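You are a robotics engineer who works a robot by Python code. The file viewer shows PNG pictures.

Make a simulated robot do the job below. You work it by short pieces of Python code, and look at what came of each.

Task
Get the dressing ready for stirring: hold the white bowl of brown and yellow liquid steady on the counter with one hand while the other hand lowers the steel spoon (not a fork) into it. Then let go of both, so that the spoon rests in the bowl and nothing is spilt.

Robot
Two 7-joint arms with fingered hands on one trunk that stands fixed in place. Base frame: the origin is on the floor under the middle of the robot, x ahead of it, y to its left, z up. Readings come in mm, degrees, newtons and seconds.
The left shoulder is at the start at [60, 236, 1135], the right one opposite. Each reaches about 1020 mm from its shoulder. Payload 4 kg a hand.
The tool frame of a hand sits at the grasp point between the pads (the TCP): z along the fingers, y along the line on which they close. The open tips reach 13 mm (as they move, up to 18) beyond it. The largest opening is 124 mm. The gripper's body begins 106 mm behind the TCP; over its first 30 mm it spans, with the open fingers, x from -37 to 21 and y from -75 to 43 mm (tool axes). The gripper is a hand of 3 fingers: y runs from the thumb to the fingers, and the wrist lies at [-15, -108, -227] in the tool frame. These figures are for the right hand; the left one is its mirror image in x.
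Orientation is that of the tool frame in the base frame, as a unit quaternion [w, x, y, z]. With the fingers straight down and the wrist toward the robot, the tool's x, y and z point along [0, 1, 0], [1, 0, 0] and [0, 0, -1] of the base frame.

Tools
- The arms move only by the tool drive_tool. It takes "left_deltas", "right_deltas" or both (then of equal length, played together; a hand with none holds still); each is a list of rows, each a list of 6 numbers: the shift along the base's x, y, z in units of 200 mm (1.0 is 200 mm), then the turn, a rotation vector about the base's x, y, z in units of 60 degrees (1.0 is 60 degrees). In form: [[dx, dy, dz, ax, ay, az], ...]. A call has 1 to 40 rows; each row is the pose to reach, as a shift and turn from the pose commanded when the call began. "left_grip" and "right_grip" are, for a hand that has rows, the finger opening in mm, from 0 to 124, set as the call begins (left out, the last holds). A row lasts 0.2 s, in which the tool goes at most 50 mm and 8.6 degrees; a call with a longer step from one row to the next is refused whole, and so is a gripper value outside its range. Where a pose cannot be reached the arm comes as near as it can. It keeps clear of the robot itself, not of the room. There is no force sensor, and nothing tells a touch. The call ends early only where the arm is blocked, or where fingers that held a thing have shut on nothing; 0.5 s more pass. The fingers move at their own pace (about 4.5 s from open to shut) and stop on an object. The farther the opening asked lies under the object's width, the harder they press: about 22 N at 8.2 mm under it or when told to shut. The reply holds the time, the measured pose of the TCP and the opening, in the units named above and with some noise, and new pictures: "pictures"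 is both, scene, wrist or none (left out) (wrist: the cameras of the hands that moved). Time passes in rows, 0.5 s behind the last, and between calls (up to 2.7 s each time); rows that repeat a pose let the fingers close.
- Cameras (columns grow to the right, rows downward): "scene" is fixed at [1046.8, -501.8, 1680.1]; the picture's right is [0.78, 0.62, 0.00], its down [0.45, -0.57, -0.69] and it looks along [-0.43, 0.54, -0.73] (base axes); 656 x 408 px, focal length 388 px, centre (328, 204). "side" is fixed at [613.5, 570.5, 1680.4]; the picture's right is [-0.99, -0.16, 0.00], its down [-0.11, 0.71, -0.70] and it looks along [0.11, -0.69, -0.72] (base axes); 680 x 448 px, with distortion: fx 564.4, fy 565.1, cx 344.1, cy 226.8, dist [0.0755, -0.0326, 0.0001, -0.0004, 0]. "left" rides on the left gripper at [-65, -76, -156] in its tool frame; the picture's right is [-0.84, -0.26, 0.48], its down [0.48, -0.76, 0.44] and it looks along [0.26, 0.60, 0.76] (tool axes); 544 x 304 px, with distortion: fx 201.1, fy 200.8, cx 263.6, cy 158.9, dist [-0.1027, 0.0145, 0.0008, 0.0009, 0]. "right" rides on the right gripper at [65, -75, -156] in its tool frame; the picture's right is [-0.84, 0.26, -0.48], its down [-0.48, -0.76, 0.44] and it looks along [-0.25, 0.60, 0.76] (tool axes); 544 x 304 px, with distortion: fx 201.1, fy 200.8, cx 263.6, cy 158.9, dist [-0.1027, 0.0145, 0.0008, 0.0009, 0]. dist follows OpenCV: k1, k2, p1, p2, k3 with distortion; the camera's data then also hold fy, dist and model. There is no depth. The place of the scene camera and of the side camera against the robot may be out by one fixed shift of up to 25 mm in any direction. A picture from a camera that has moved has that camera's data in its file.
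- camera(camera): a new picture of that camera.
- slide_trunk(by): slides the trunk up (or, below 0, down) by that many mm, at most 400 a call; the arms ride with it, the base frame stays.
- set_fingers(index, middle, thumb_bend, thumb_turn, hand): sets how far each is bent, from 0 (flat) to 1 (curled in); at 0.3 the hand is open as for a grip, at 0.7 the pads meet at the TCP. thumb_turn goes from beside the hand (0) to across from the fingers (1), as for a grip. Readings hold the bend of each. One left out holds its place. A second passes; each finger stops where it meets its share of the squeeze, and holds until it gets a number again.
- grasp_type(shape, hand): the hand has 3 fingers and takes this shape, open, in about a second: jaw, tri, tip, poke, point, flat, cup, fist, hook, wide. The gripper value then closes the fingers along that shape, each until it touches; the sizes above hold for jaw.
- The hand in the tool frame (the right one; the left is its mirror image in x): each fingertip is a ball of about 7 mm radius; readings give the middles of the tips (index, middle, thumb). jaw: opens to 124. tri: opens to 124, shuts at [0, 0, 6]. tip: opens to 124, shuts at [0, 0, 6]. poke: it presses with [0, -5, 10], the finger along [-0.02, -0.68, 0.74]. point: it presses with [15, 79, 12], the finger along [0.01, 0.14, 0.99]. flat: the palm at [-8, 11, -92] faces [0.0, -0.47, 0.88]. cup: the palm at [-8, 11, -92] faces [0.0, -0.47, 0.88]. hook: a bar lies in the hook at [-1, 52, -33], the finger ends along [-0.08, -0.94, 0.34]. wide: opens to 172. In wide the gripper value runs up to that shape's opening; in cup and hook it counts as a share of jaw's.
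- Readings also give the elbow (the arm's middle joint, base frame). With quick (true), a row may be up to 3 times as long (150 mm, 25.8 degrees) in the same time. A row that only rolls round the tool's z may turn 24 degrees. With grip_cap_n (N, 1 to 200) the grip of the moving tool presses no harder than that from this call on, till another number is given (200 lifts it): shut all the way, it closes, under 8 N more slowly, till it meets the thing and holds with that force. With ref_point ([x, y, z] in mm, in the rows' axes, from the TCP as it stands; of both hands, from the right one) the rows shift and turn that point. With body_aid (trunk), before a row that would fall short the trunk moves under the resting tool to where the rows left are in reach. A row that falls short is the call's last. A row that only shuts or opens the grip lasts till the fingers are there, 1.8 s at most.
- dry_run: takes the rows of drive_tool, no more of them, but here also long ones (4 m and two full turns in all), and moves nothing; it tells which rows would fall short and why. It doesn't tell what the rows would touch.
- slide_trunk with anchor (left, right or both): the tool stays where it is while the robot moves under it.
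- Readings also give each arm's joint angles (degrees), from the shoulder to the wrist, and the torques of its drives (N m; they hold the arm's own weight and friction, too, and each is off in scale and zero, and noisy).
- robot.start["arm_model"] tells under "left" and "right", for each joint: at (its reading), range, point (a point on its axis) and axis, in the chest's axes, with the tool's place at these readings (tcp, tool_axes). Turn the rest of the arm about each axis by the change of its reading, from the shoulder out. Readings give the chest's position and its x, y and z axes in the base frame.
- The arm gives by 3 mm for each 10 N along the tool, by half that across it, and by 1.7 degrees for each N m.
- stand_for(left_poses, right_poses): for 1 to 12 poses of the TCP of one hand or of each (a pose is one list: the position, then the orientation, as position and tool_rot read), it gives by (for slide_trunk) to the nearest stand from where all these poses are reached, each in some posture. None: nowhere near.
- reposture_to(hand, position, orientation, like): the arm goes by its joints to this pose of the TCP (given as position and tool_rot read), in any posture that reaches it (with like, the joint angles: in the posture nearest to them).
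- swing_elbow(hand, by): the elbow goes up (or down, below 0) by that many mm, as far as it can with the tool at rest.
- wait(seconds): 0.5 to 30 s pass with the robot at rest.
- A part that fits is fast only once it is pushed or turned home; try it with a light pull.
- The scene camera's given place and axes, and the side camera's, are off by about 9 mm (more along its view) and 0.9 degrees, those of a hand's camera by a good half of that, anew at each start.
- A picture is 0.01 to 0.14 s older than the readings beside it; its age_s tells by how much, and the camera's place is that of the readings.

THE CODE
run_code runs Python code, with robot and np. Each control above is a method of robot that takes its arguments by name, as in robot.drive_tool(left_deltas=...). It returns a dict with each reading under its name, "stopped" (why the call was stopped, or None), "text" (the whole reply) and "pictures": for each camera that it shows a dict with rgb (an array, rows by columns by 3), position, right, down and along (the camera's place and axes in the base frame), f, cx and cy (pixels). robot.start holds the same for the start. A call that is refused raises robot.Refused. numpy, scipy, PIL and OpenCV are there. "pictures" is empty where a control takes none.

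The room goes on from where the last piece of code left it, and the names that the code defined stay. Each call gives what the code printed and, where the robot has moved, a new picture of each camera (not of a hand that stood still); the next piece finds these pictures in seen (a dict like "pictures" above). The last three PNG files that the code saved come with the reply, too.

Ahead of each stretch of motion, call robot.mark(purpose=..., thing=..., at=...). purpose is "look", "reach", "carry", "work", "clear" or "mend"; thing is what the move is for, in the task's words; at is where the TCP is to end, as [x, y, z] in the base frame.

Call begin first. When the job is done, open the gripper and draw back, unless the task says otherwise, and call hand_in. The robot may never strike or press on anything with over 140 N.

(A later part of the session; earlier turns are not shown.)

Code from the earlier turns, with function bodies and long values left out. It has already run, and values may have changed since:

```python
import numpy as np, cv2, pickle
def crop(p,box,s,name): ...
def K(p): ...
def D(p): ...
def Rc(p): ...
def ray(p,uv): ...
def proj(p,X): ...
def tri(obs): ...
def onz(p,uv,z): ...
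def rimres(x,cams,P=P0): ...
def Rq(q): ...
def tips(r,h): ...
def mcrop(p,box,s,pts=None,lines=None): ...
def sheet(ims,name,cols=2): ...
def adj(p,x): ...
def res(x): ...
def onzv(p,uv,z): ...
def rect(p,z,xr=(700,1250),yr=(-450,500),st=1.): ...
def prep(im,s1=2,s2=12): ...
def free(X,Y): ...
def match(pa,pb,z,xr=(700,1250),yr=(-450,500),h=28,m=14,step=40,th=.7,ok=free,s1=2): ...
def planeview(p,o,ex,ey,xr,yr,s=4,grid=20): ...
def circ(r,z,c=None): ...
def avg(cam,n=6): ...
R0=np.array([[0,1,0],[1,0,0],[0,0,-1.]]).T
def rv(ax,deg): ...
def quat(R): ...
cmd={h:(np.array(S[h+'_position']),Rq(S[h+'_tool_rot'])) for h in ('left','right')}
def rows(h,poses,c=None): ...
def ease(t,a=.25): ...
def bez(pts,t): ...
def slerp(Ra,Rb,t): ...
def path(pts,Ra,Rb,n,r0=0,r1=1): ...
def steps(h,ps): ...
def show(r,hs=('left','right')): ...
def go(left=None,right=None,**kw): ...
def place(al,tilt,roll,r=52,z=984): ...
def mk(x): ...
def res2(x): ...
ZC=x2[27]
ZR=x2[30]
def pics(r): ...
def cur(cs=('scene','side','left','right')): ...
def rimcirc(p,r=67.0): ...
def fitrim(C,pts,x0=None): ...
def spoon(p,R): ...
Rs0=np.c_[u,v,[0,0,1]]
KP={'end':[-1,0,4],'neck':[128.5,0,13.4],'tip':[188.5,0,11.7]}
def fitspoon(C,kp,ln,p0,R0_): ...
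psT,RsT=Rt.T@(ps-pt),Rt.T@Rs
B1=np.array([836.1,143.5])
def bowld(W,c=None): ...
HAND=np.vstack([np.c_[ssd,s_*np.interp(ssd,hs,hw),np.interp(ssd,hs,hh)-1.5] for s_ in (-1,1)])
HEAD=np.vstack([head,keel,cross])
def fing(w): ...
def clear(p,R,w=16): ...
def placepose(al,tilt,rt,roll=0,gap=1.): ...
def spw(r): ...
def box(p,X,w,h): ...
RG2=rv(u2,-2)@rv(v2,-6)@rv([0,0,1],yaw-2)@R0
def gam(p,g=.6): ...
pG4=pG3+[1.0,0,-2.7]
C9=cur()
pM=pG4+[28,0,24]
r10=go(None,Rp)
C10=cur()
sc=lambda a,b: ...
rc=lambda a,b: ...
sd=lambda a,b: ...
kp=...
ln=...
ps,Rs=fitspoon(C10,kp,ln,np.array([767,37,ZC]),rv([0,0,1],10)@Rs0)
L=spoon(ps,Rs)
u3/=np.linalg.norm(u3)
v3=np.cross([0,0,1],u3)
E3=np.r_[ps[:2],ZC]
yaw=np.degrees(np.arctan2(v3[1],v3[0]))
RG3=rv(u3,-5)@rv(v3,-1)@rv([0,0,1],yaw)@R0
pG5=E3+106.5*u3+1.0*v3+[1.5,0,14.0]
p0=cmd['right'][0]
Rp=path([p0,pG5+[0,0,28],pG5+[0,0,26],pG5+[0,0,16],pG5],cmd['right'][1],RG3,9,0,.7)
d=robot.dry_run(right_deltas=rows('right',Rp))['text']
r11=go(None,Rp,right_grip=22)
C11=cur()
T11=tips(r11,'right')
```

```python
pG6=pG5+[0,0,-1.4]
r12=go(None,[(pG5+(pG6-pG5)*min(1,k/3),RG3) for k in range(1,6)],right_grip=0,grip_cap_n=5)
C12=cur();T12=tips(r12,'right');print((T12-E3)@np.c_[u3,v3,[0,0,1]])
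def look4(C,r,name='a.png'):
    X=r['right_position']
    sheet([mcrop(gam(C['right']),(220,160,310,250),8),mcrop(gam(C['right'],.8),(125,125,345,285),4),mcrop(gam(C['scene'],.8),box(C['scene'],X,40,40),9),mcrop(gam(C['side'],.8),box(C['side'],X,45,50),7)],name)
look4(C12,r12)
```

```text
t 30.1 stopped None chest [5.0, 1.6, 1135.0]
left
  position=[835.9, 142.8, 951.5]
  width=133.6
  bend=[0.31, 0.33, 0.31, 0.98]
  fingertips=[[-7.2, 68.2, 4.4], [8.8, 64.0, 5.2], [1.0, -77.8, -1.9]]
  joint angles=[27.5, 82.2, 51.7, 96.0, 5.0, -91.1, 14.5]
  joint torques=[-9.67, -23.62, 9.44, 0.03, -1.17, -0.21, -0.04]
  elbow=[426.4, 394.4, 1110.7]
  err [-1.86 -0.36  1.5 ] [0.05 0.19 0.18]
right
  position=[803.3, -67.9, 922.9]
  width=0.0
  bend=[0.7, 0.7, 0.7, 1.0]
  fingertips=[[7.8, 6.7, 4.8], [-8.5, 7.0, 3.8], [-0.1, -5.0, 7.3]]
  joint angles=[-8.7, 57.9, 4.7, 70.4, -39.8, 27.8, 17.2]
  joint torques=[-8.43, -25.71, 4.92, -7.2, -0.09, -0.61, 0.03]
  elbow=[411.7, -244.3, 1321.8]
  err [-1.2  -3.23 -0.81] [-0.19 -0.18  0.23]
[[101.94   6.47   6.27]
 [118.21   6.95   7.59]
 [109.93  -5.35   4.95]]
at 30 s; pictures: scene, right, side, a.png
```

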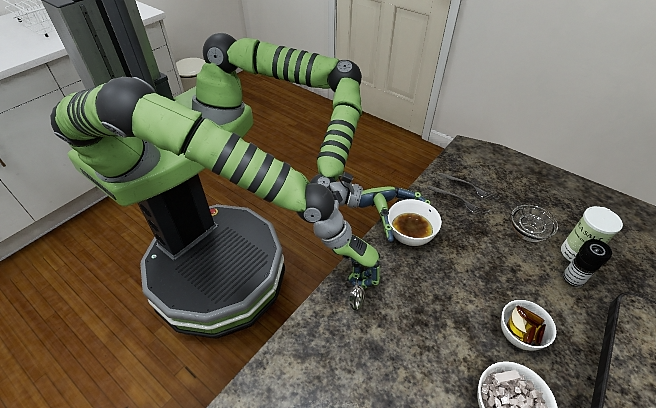

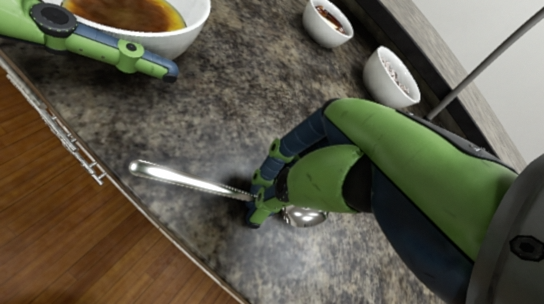

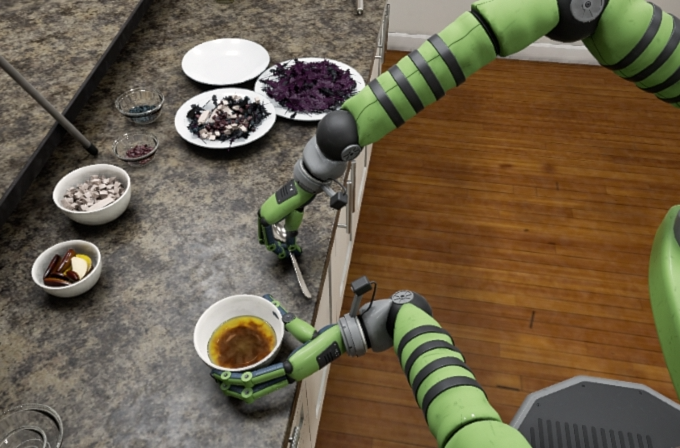

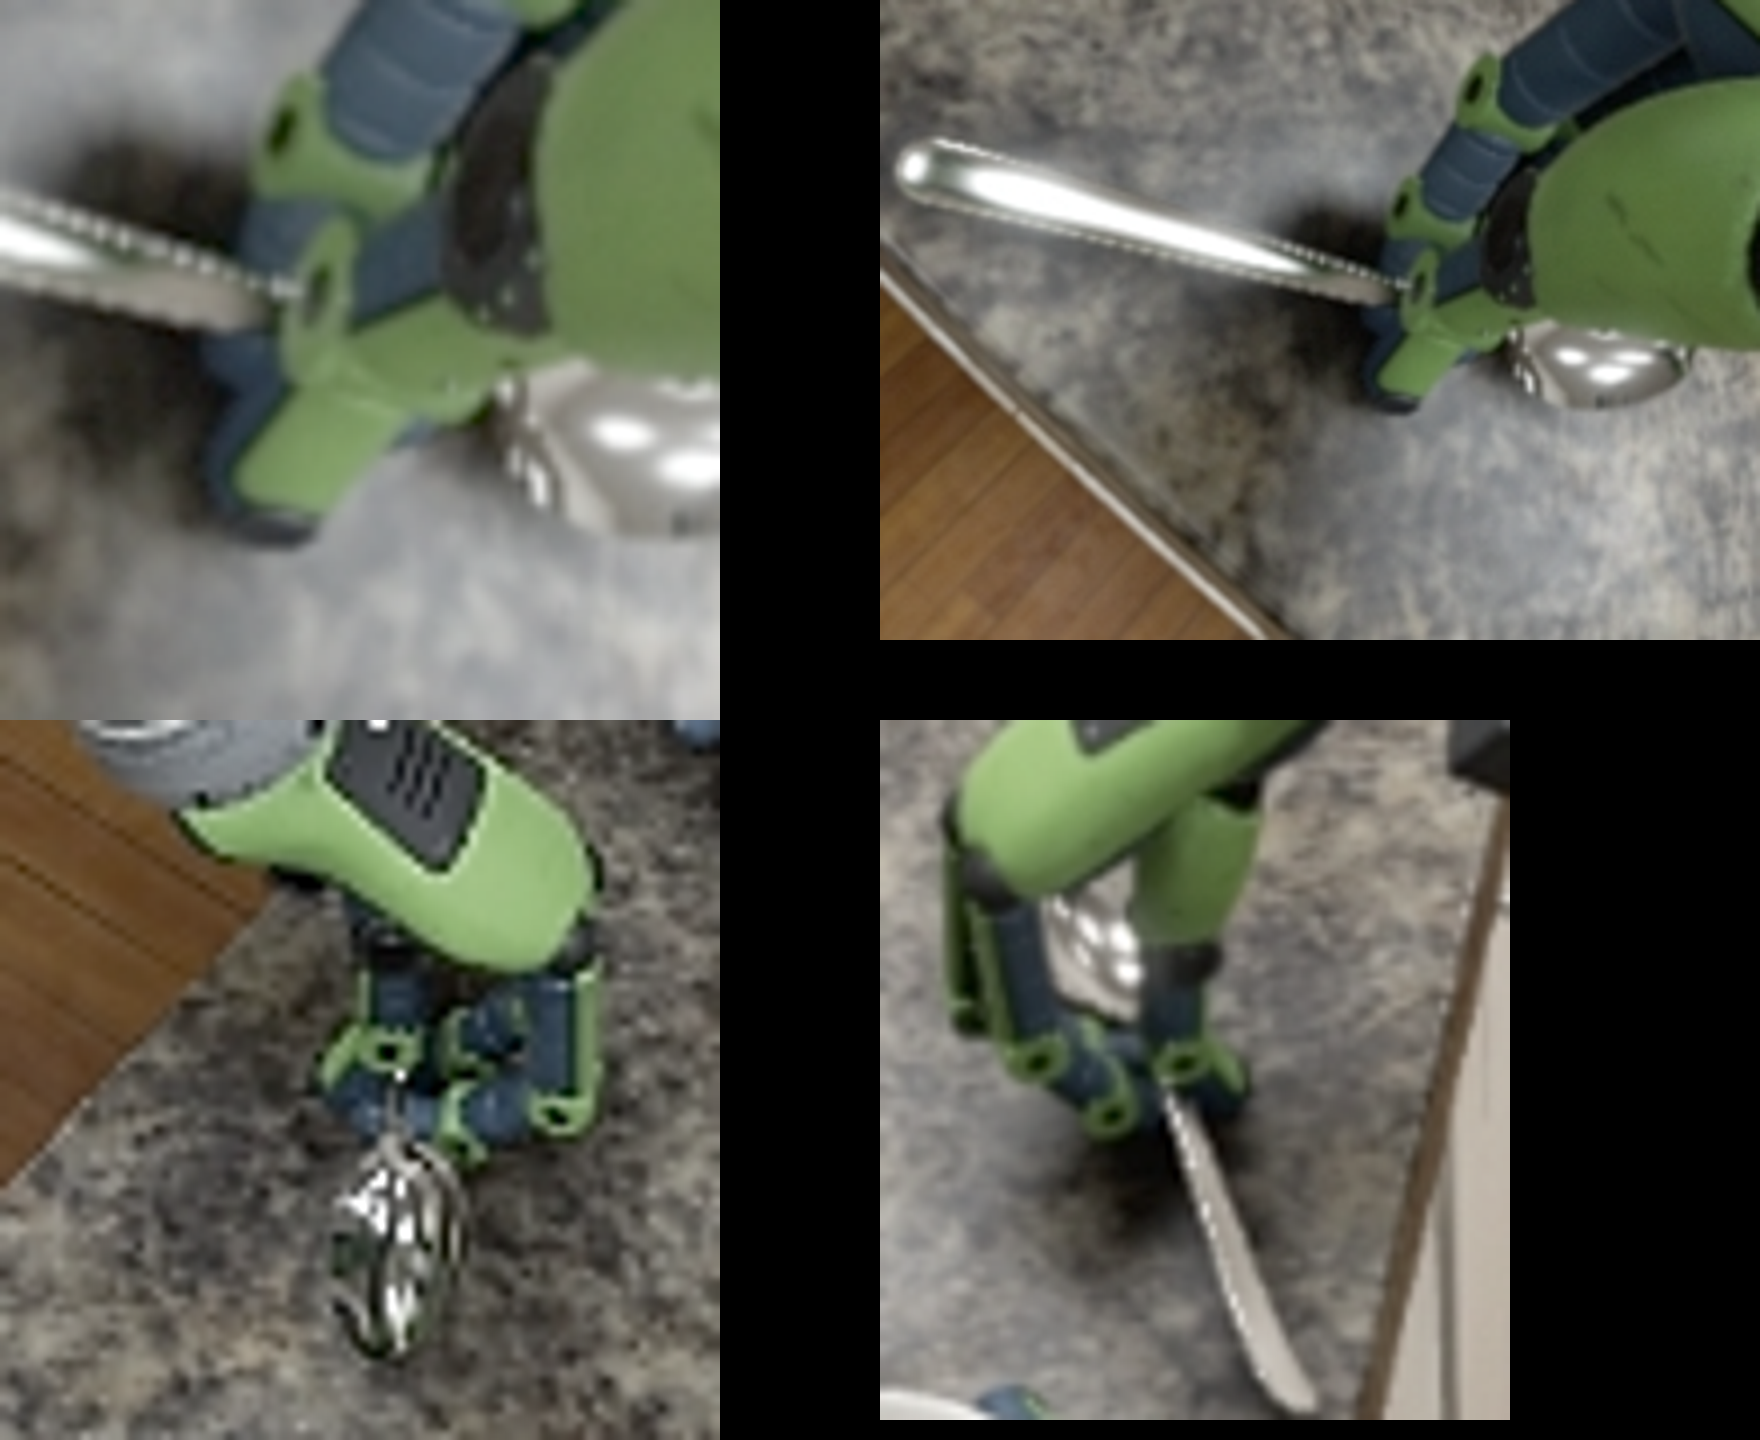

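```python
pM=pG6+[35,5,25];RM=rv([0,0,1],-10)@RG3
robot.mark(purpose="carry",thing="steel spoon",at=[843.,172.,965.])
Rp=path([pG6,pG6+[0,0,20],pM],RG3,RM,7,.2,1)
r13=go(None,Rp)
C13=cur();look4(C13,r13)
```

```text
t 32.0 stopped None chest [5.1, 1.6, 1135.0]
left
  position=[835.9, 142.8, 951.5]
  width=133.6
  bend=[0.31, 0.33, 0.31, 0.98]
  fingertips=[[-7.2, 68.2, 4.4], [8.8, 64.0, 5.2], [1.0, -77.8, -1.9]]
  joint angles=[27.5, 82.2, 51.7, 96.0, 5.0, -91.2, 14.5]
  joint torques=[-9.19, -23.6, 9.36, 0.2, -1.19, -0.16, -0.05]
  elbow=[426.4, 394.4, 1110.7]
  err [-1.86 -0.36  1.5 ] [0.05 0.19 0.18]
right
  position=[838.8, -61.4, 949.1]
  width=0.0
  bend=[0.7, 0.7, 0.71, 1.0]
  fingertips=[[6.9, 5.9, 5.2], [-9.2, 5.7, 3.5], [-0.1, -5.0, 7.3]]
  joint angles=[-12.5, 61.8, 1.1, 58.9, -37.8, 35.8, 24.2]
  joint torques=[-10.28, -27.6, 3.57, -7.22, -0.29, -0.77, 0.13]
  elbow=[419.3, -214.0, 1307.5]
  err [-0.7  -1.73  0.39] [-0.41  0.09  0.27]
at 32 s; pictures: scene, right, side, a.png
```

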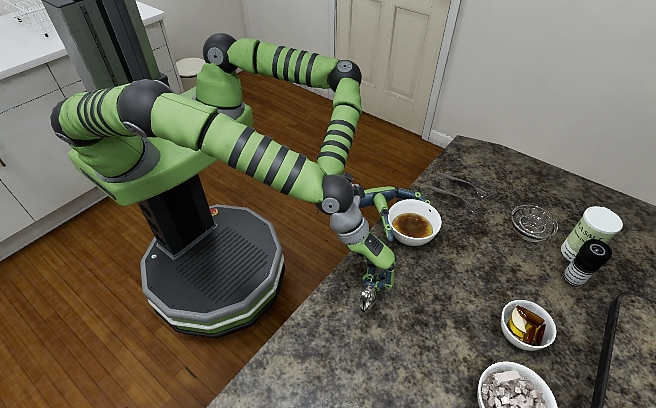

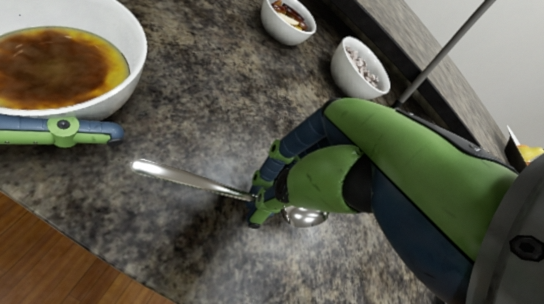

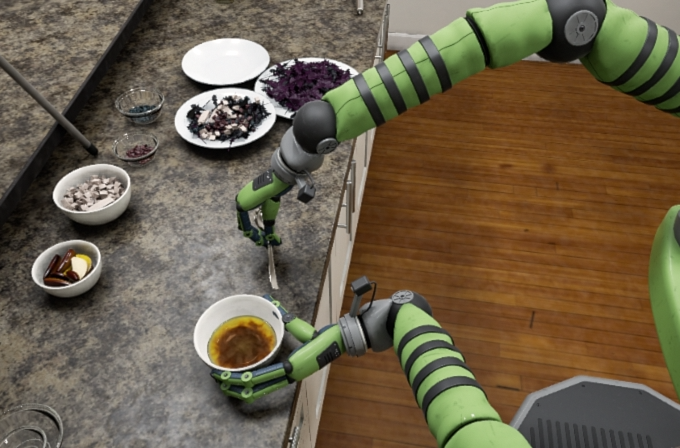

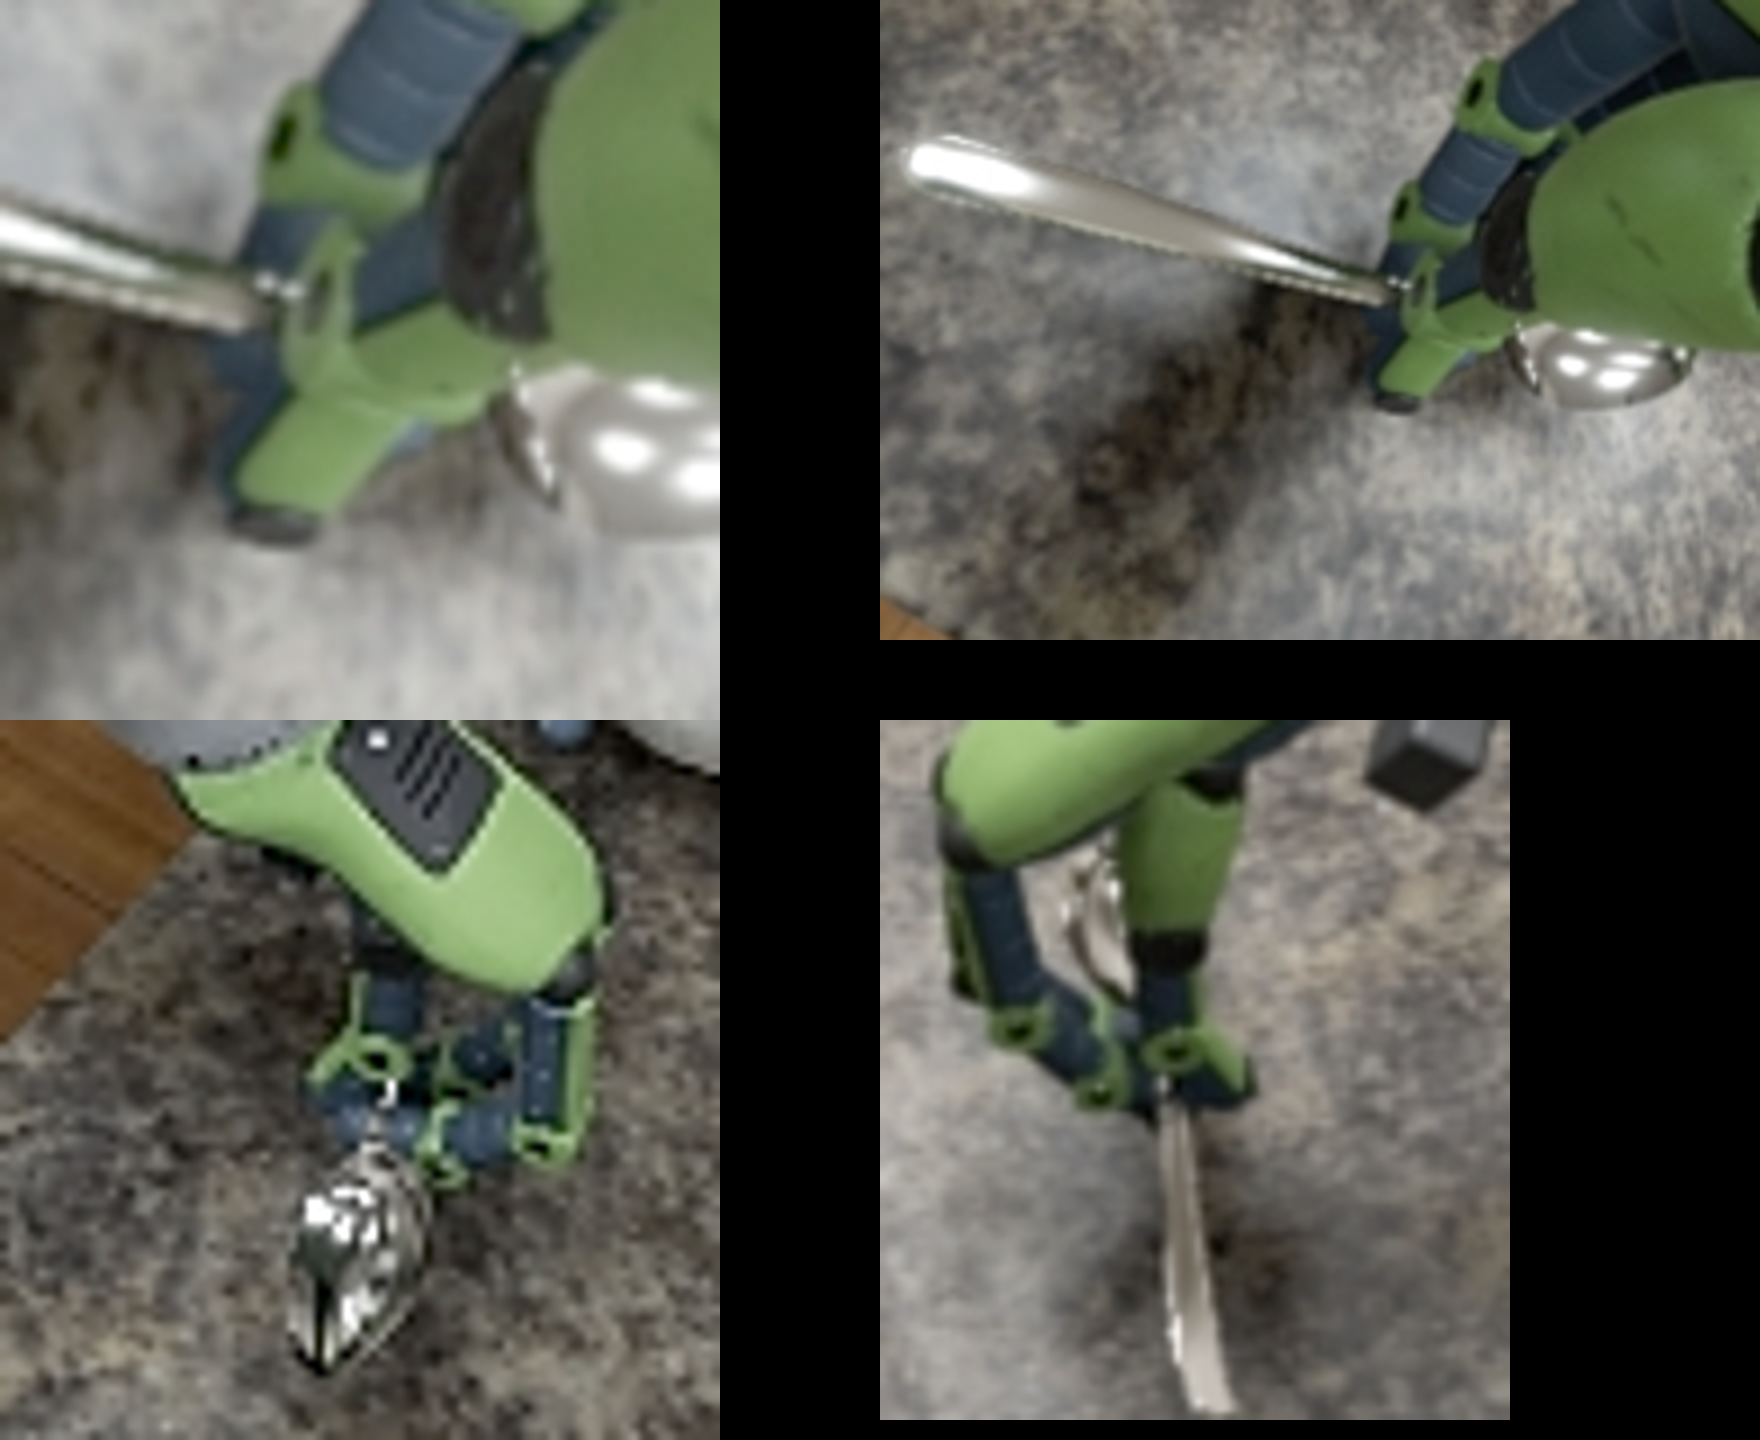

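```python
bs=box(C13['scene'],r13['right_position'],40,40);bd=box(C13['side'],r13['right_position'],45,50)
sc=lambda a,b:np.array([bs[0]+a/9,bs[1]+(b-720)/9]);rc=lambda a,b:np.array([125+(a-880)/4,125+b/4]);sd=lambda a,b:np.array([bd[0]+(a-880)/7,bd[1]+(b-720)/7])
kp=[('scene','tip',sc(320,1370)),('scene','neck',sc(372,1148)),('right','end',rc(903,160)),('side','end',sd(1215,1420))]
ln=[('right','h',rc(1100,203)),('right','h',rc(1250,252)),('right','h',rc(1370,287)),('side','h',sd(1185,1270)),('side','h',sd(1172,1130)),('scene','h',sc(388,1095)),('right','r',rc(1600,409)),('right','r',rc(1525,380)),('right','r',rc(1680,385)),('side','r',sd(1066,925)),('scene','r',sc(432,1230)),('scene','r',sc(291,1290)),('scene','r',sc(400,1310))]
Rt=Rq(r13['right_tool_rot']);pt=np.array(r13['right_position'])
ps,Rs=fitspoon(C13,kp,ln,pt+Rt@(psT+[18,0,-3]),Rt@RsT)
psT,RsT=Rt.T@(ps-pt),Rt.T@Rs
print(RsT,{k:psT+RsT@a for k,a in KP.items()},psT+RsT@[110,0,14.5])
L=spoon(ps,Rs)
sheet([mcrop(C13['scene'],bs,8,None,L),mcrop(C13['right'],(125,125,345,285),4,None,L),mcrop(C13['side'],bd,6,None,L)],'a.png')
for rt in (38,41,44):
  for tilt in (24,27,30,33,36):
    p,R,h=placepose(72,tilt,rt);print(rt,tilt,p,h,np.array(clear(p,R,20)),np.linalg.norm(p+R@[-15,-108,-227]-[62,-236,1135]),np.degrees(np.arctan2(R[1,1],R[0,1])))
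```

```text
res [ 0.86  0.35  0.4   0.85 -0.31 -0.3  -0.17  0.11 -1.3   0.53  0.86  0.24  0.3  -0.09  0.16 -0.09 -0.23  0.9   0.63 -0.77  0.22]
[[-0.97  0.2  -0.12]
 [ 0.23  0.8  -0.56]
 [-0.02 -0.57 -0.82]] {'end': array([106.24, -12.52,   3.57]), 'neck': array([-20.78,  12.29,  -6.82]), 'tip': array([-78.94,  27.17,  -6.66])} [-2.92  7.38 -7.34]
38 24 [840.04 185.4  949.87] 12.75 [ 0.94 -3.81 -7.33 22.79] 740.0844692421603 -31.316907802067217
38 27 [839.66 184.08 953.51] 12.5 [ 0.89 -2.95 -4.9  26.08] 730.0153769363999 -31.60311166484736
38 30 [839.23 182.57 957.05] 12.25 [ 0.77 -1.73 -2.6  29.3 ] 720.1109773667761 -31.93920093855732
38 33 [838.75 180.89 960.76] 12.25 [ 0.91  3.47 -0.11 32.7 ] 710.4040758655511 -32.33062550161225
38 36 [838.22 179.05 964.11] 12.0 [ 0.81  8.97  2.41 35.78] 700.9199819277939 -32.78409048945945
41 24 [839.11 182.55 951.62] 14.5 [ 0.91 -3.42 -4.2  24.54] 737.845656688634 -31.316907802067217
41 27 [838.73 181.22 955.51] 14.5 [ 0.98 -2.45 -1.73 28.08] 727.7903805727899 -31.60311166484736
41 30 [838.3  179.72 959.05] 14.25 [ 0.86  0.63  0.54 31.3 ] 717.8915728750836 -31.93920093855732
41 33 [837.82 178.04 962.76] 14.25 [ 0.94  6.42  3.02 34.7 ] 708.1886554588245 -32.33062550161225
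41 36 [837.29 176.2  966.11] 14.0 [ 0.83 12.01  5.52 37.78] 698.7052930808986 -32.78409048945945
44 24 [838.18 179.7  954.37] 17.25 [ 0.98 -2.87 -0.69 27.29] 735.6438179725486 -31.316907802067217
44 27 [837.81 178.37 958.01] 17.0 [ 0.86 -1.77  1.55 30.58] 725.5890222910925 -31.60311166484736
44 30 [837.37 176.86 961.8 ] 17.0 [ 0.94  4.16  3.89 34.05] 715.6997102555483 -31.93920093855732
44 33 [836.89 175.19 965.26] 16.75 [ 0.83  9.83  6.27 37.2 ] 705.9933500440608 -32.33062550161225
44 36 [836.36 173.35 968.86] 16.75 [ 0.91 15.74  8.84 40.53] 696.5111834182758 -32.78409048945945
at 32 s; pictures: a.png
```

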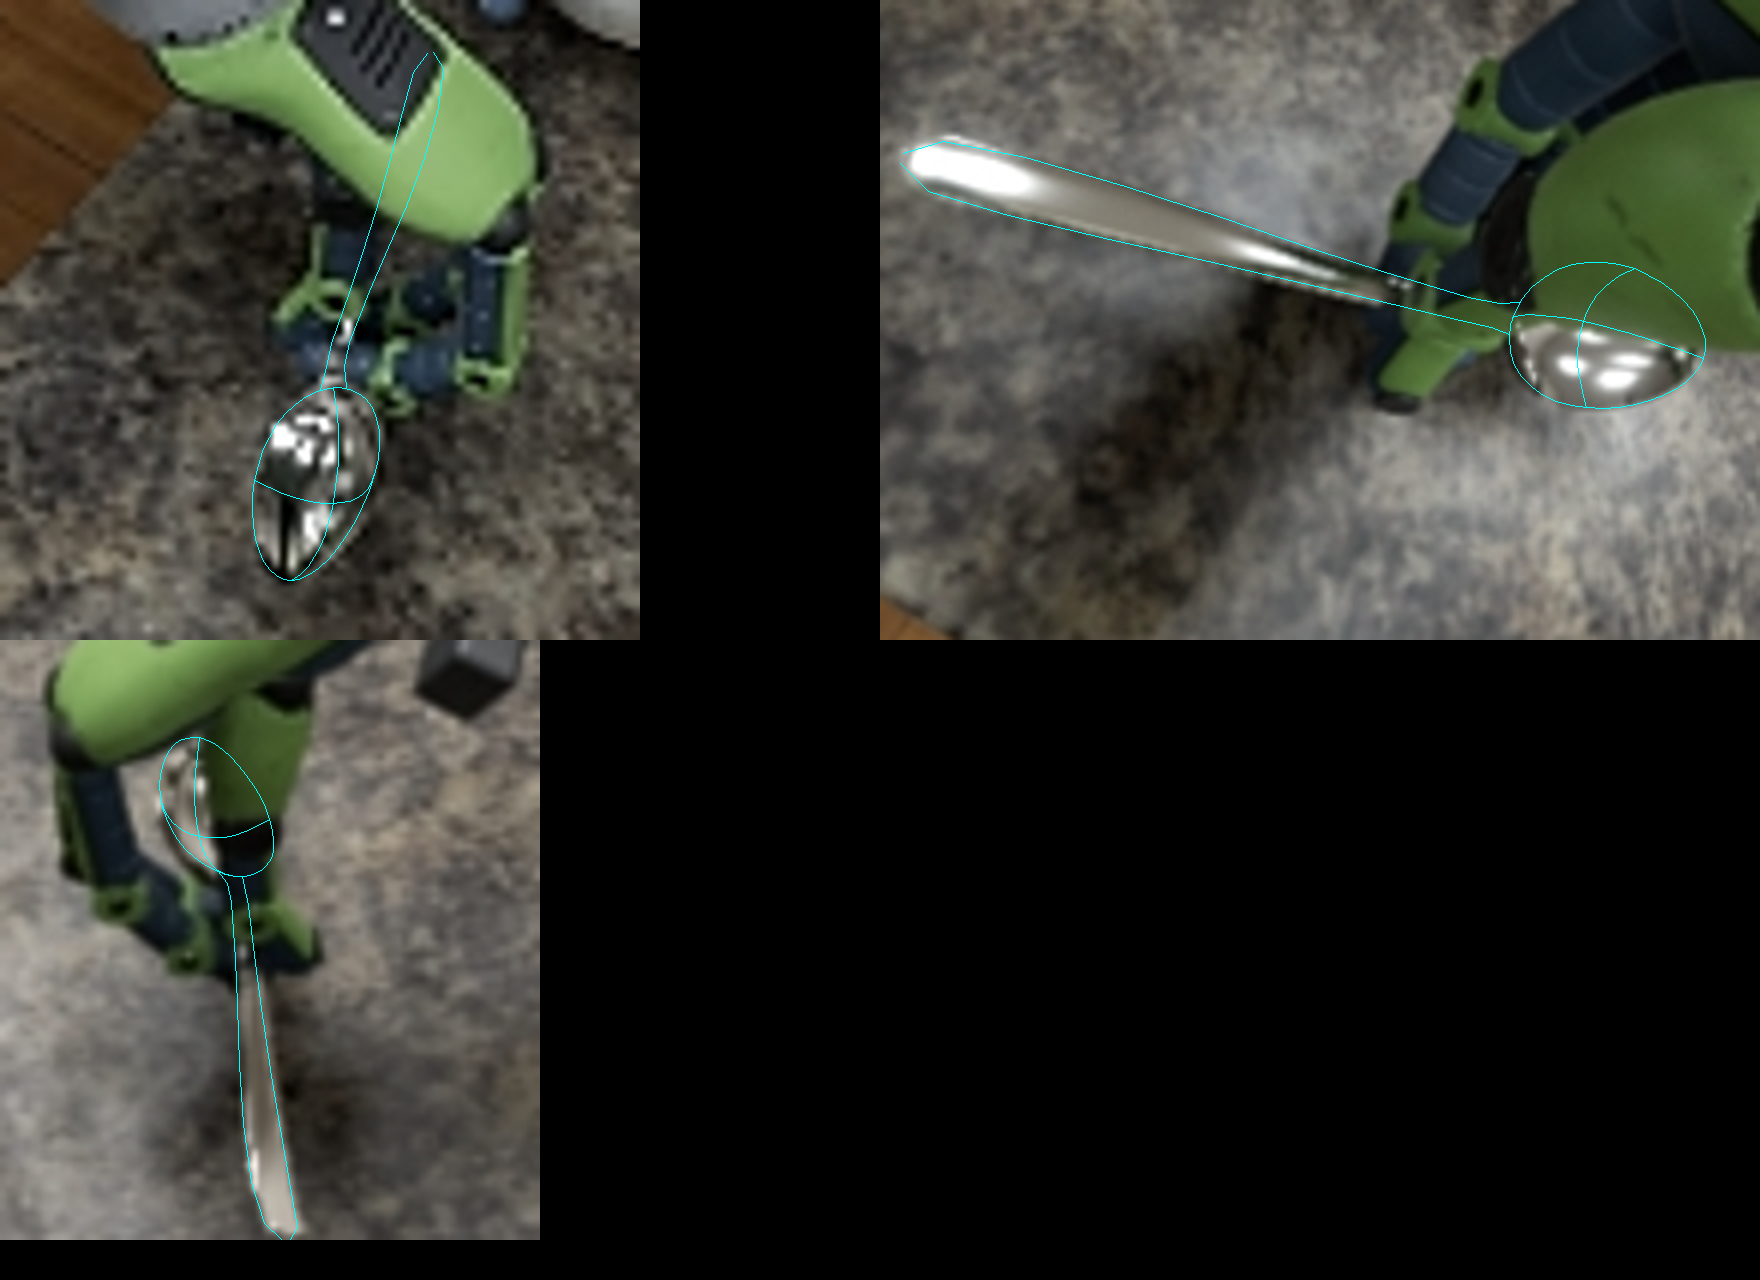

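```python
for roll in (0,-4,-8):
  for tilt in (30,32):
    p,R,h=placepose(75,tilt,41,roll,2.5);print(roll,tilt,p,h,np.array(clear(p,R,20)),p+R@[-15,-108,-227])
pP,RP,h=placepose(75,31,41,-5,2.5)
_,RH,_=placepose(75,14,41,-5)
pH=np.r_[pP[:2]+[1,4],1016]
Rp=path([pM,pM+[0,-8,75],[840,-40,1035],[842,150,1035],pH],RM,RH,18,.2,1);print(steps('right',Rp),pP)
LT=np.array([[815.4,67,951.5],[797,80,958],[772,112,968],[854,208,957],[836,215,965],[805,216,972]])
def cl2(p,R):
    W=np.vstack([p+(psT+np.vstack([HAND,HEAD])@RsT.T)@R.T,p+fing(0)@R.T]);return np.linalg.norm(W[:,None]-LT[None],axis=2).min()-11
print([round(min(clear(p,R,2)[:3])) for p,R in Rp],[round(cl2(p,R)) for p,R in Rp])
Rq2=path([pH,pP],RH,RP,8);print([np.array(clear(p,R,2)).round() for p,R in Rq2],[round(cl2(p,R)) for p,R in Rq2])
d=robot.dry_run(right_deltas=rows('right',Rp+Rq2))['text'];print(d)
```

```text
0 30 [836.4  179.78 961.05] 16.25 [ 2.36  2.5   1.22 33.3 ] [ 680.68  121.35 1150.14]
0 32 [836.14 178.67 963.53] 16.25 [ 2.41  6.36  2.86 35.58] [ 676.98  115.23 1148.09]
-4 30 [835.96 179.09 962.71] 16.25 [ 2.43  4.31  2.68 33.94] [ 692.3   110.52 1157.84]
-4 32 [835.69 177.93 965.16] 16.25 [ 2.47  8.17  4.35 36.2 ] [ 688.39  104.17 1155.63]
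-8 30 [835.55 178.34 964.38] 16.25 [ 2.49  6.18  4.26 34.62] [ 704.59   99.64 1164.58]
-8 32 [835.25 177.13 966.55] 16.0 [ 2.35  9.8   5.87 36.62] [ 700.49   93.08 1161.98]
(np.float64(29.57041648326841), np.float64(3.6559845775812927)) [835.72 178.33 964.35]
[40, 39, 37, 35, 35, 36, 38, 44, 49, 51, 42, 42, 38, 36, 34, 34, 34, 33] [13, 13, 16, 23, 31, 39, 47, 56, 64, 65, 62, 59, 53, 48, 45, 44, 43, 42]
[array([31., 46., 32., 87.]), array([25., 41., 26., 81.]), array([20., 34., 20., 72.]), array([18., 27., 15., 63.]), array([15., 20., 12., 54.]), array([10., 13., 11., 45.]), array([ 5.,  8., 10., 38.]), array([ 2.,  7.,  9., 36.])] [40, 34, 27, 24, 20, 17, 13, 12]
right hand would fall short: row 15, 16, 17, 18, 19 (row 15: the arm is stretched; short by 6.0 mm and 1.0 degrees; another posture of the arm reaches the last pose; with body_aid the robot looks for a place from which the rows are in reach)
right fingertips at the last pose, as now bent (base frame): [[844.0, 182.0, 963.0], [837.0, 170.0, 956.0], [832.0, 183.0, 959.0]]
at 32 s; pictures: scene, side
```

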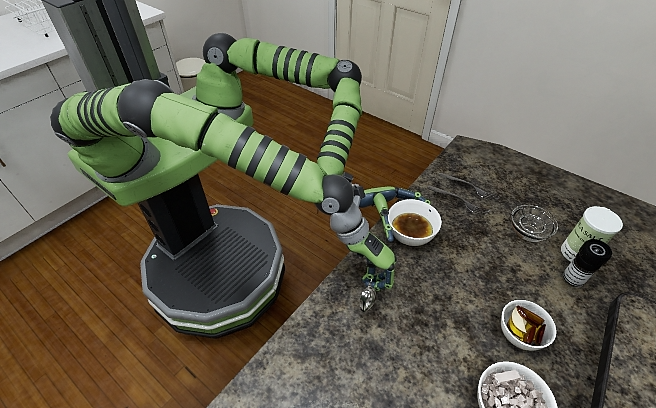

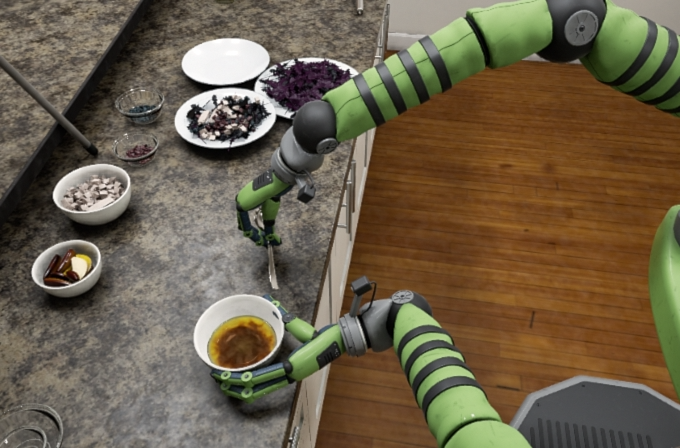

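```python
_,RH,_=placepose(75,21,41,-4)
pH=np.r_[pP[:2]+[0,-1],1014]
Rp=path([pM,pM+[0,-8,75],[840,-40,1035],[838,145,1035],pH],RM,RH,18,.2,1);print(steps('right',Rp))
print([round(min(clear(p,R,2)[:3])) for p,R in Rp],[round(cl2(p,R)) for p,R in Rp])
Rq2=path([pH,pP],RH,RP,8)
d=robot.dry_run(right_deltas=rows('right',Rp+Rq2))['text'];print(d)
assert d.startswith('every')
robot.mark(purpose="carry",thing="steel spoon",at=[float(a) for a in pP])
r14=go(None,Rp)
C14=cur()
def look5(C,r,name='a.png'):
    L=spoon(*spw(r))+[circ(67,ZR,B1)];X=r['right_position']
    sheet([mcrop(C['scene'],(365,165,475,260),7,None,L),mcrop(C['side'],(170,275,310,415),5,None,L),mcrop(C['right'],(120,110,360,304),4,None,L),mcrop(C['left'],(200,60,400,304),3,None,L)],name)
look5(C14,r14)
```

```text
(np.float64(28.921966728493114), np.float64(3.984420029860155))
[40, 39, 37, 35, 35, 36, 40, 46, 52, 53, 42, 41, 34, 29, 25, 24, 24, 24] [13, 13, 16, 23, 32, 40, 48, 58, 66, 65, 61, 56, 47, 41, 37, 35, 33, 33]
every row is in reach
right fingertips at the last pose, as now bent (base frame): [[844.0, 182.0, 963.0], [837.0, 170.0, 956.0], [832.0, 183.0, 959.0]]
t 36.9 stopped None chest [4.9, 2.2, 1135.0]
left
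  position=[835.7, 143.0, 951.5]
  width=135.1
  bend=[0.3, 0.32, 0.32, 0.98]
  fingertips=[[-8.2, 69.2, 4.1], [9.6, 64.8, 4.7], [0.7, -78.7, -3.8]]
  joint angles=[27.4, 82.2, 51.7, 96.0, 5.0, -91.2, 14.5]
  joint torques=[-8.7, -23.54, 9.27, -0.64, -1.03, -0.48, 0.0]
  elbow=[426.4, 394.4, 1110.7]
  err [-2.06 -0.16  1.5 ] [0.04 0.28 0.01]
right
  position=[835.1, 176.5, 1014.1]
  width=0.0
  bend=[0.7, 0.7, 0.7, 1.0]
  fingertips=[[7.7, 5.9, 5.5], [-8.6, 5.2, 4.8], [-0.1, -5.0, 7.3]]
  joint angles=[-35.1, 73.5, -13.7, 41.1, -31.3, 44.8, 79.5]
  joint torques=[-8.93, -28.49, 0.75, -8.7, -0.45, -0.72, 0.12]
  elbow=[386.4, -57.0, 1280.8]
  err [-0.62 -0.83  0.1 ] [-0.34 -0.15  0.3 ]
at 37 s; pictures: scene, right, side, a.png
```

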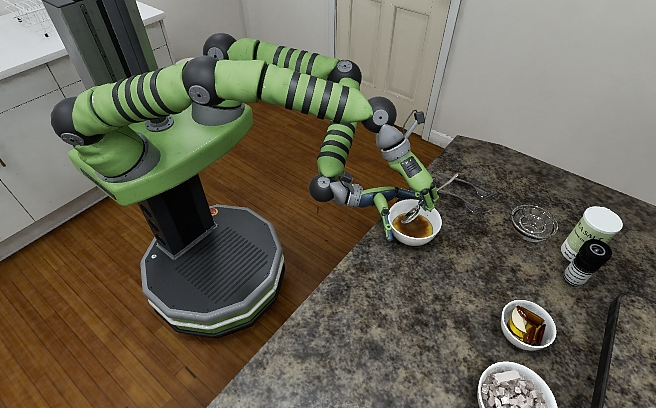

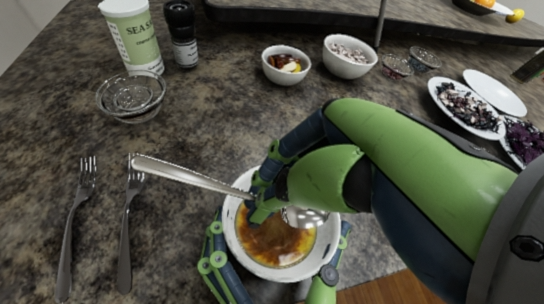

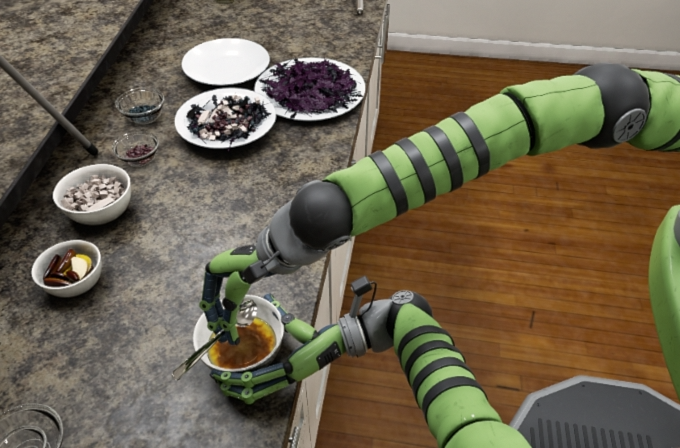

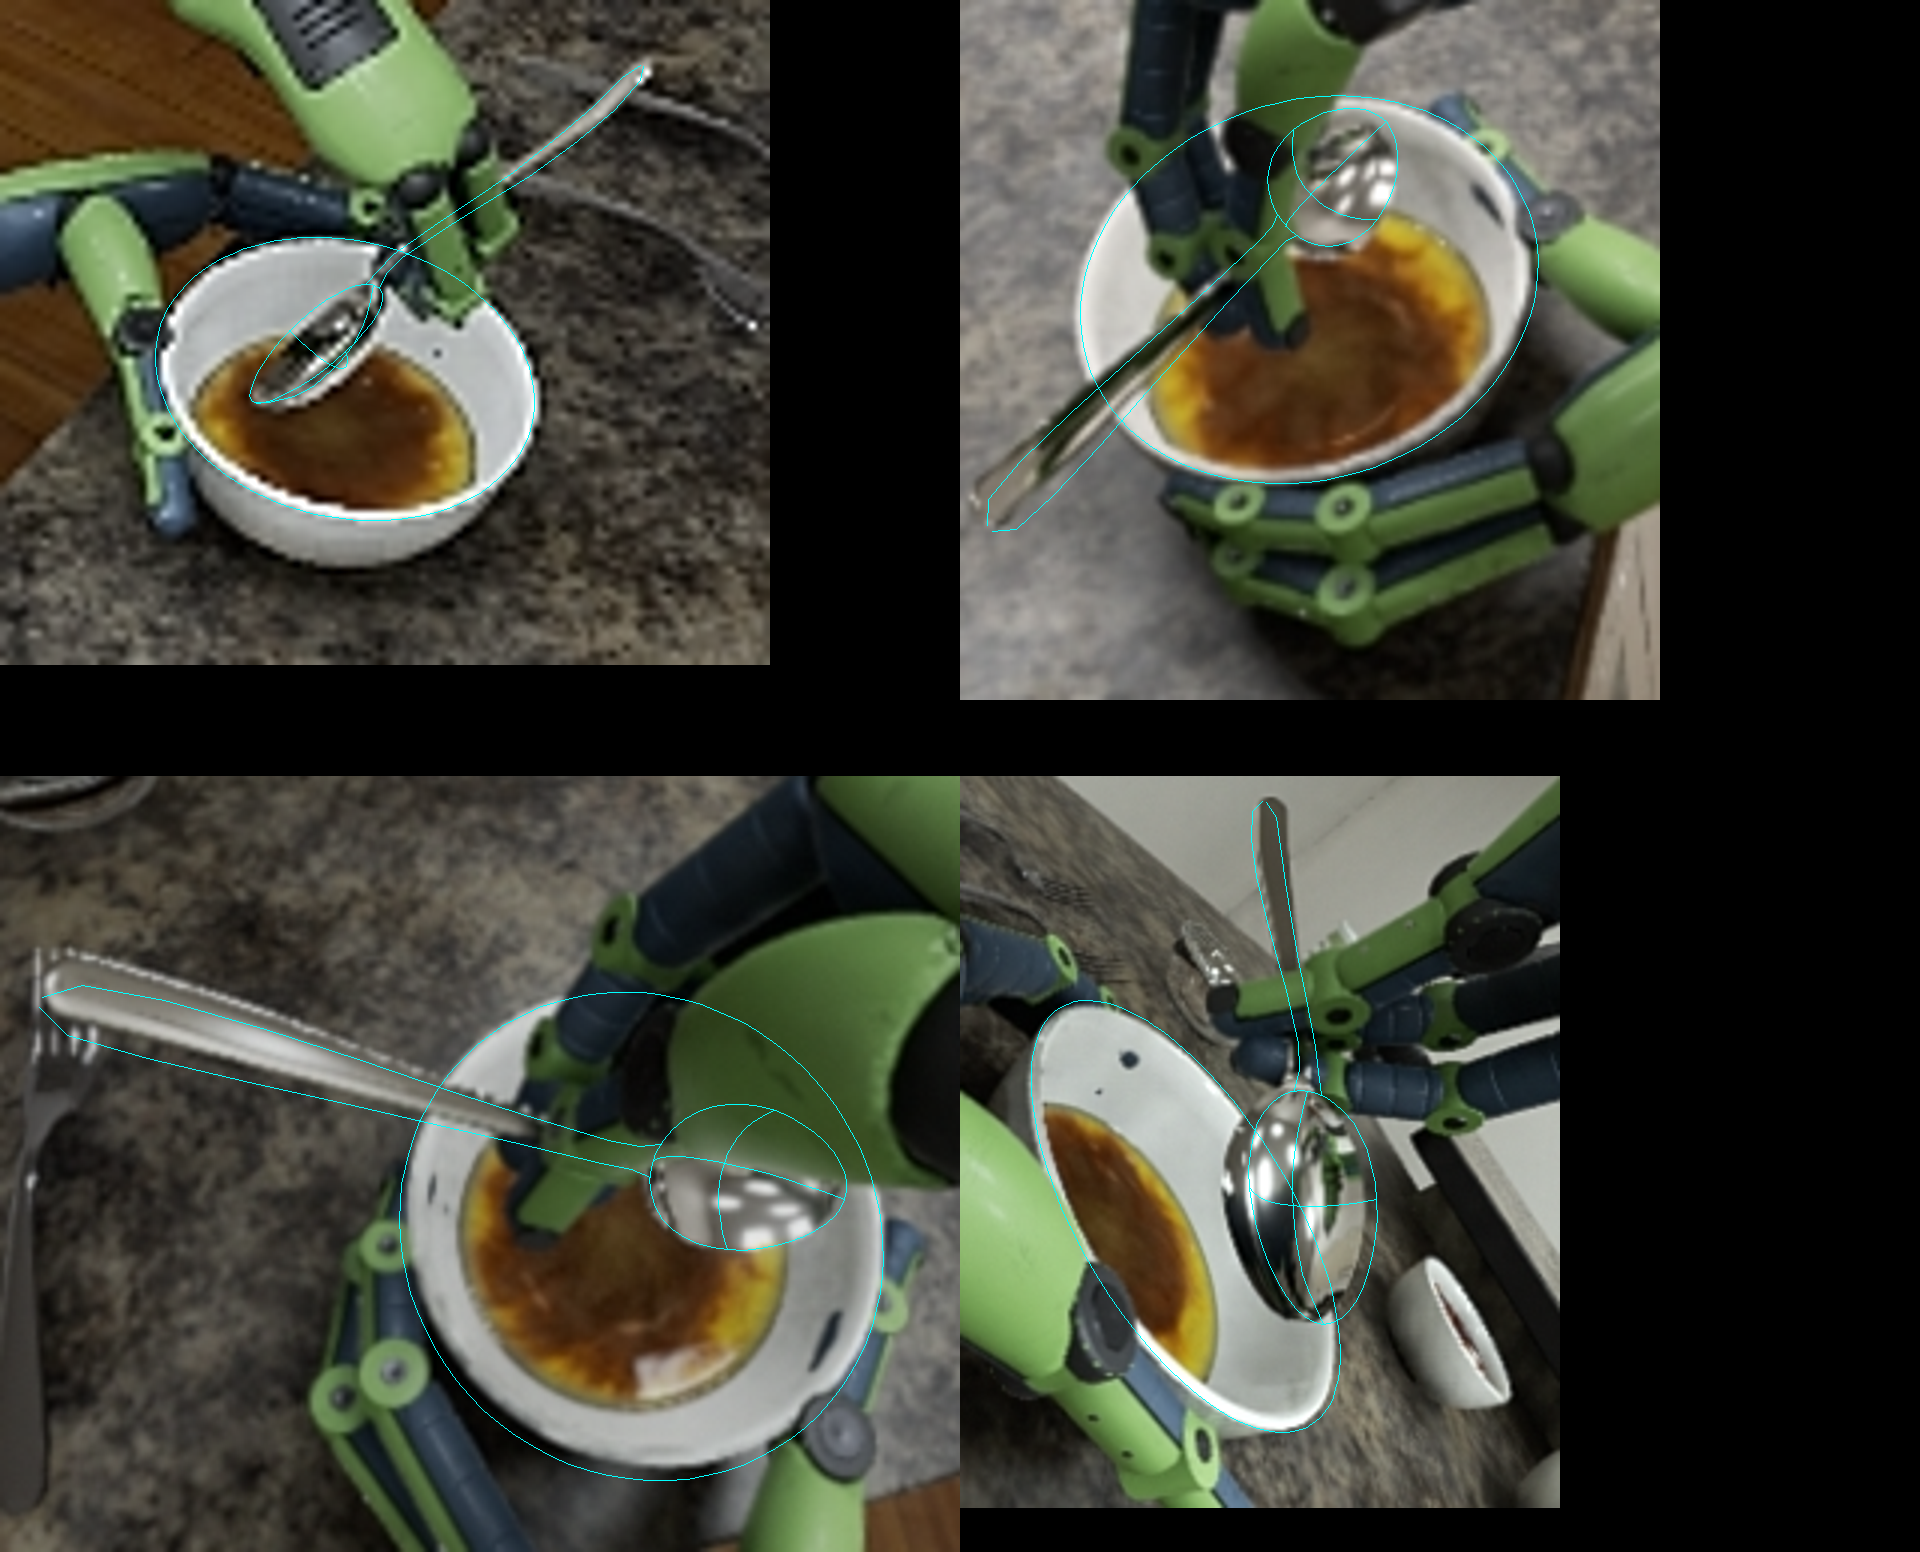

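```python
B1=np.array([837.3,143.2])
pP2=pP+[1.8,0.8,-0.5]
Rp=path([pH,pP2],RH,RP,9)
r15=go(None,Rp)
C15=cur()
def look6(C,name='a.png'):
    L=[circ(67,ZR,B1)]
    sheet([mcrop(C['scene'],(365,165,475,260),7,None,L),mcrop(C['side'],(170,275,310,415),5,None,L),mcrop(gam(C['right'],.8),(120,110,360,304),4),mcrop(C['left'],(200,70,380,304),4)],name)
look6(C15);print(tips(r15,'right'))
```

```text
t 39.2 stopped None chest [3.0, 0.5, 1133.1]
left
  position=[836.7, 142.5, 950.0]
  width=133.9
  bend=[0.3, 0.33, 0.32, 0.98]
  fingertips=[[-8.2, 69.2, 4.1], [9.6, 64.8, 4.7], [0.3, -76.7, -1.6]]
  joint angles=[27.4, 82.1, 51.7, 96.0, 5.0, -91.2, 14.5]
  joint torques=[-9.45, -24.03, 9.41, 0.12, -1.19, -0.36, 0.01]
  elbow=[427.7, 392.2, 1106.0]
  err [-1.06 -0.66  0.  ] [0.05 0.19 0.18]
right
  position=[836.3, 177.9, 963.9]
  width=0.0
  bend=[0.7, 0.7, 0.7, 1.0]
  fingertips=[[7.9, 5.7, 5.0], [-8.6, 5.2, 4.8], [-0.1, -5.0, 7.3]]
  joint angles=[-34.7, 71.5, -16.3, 55.4, -34.7, 25.1, 92.3]
  joint torques=[-8.93, -28.17, 0.55, -8.03, -0.34, -0.84, 0.13]
  elbow=[385.9, -66.4, 1290.0]
  err [-1.22 -1.23  0.05] [-0.12  0.07  0.27]
[[845.55 183.72 963.25]
 [838.17 171.48 954.99]
 [833.06 183.62 957.98]]
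at 39 s; pictures: scene, right, side, a.png
```

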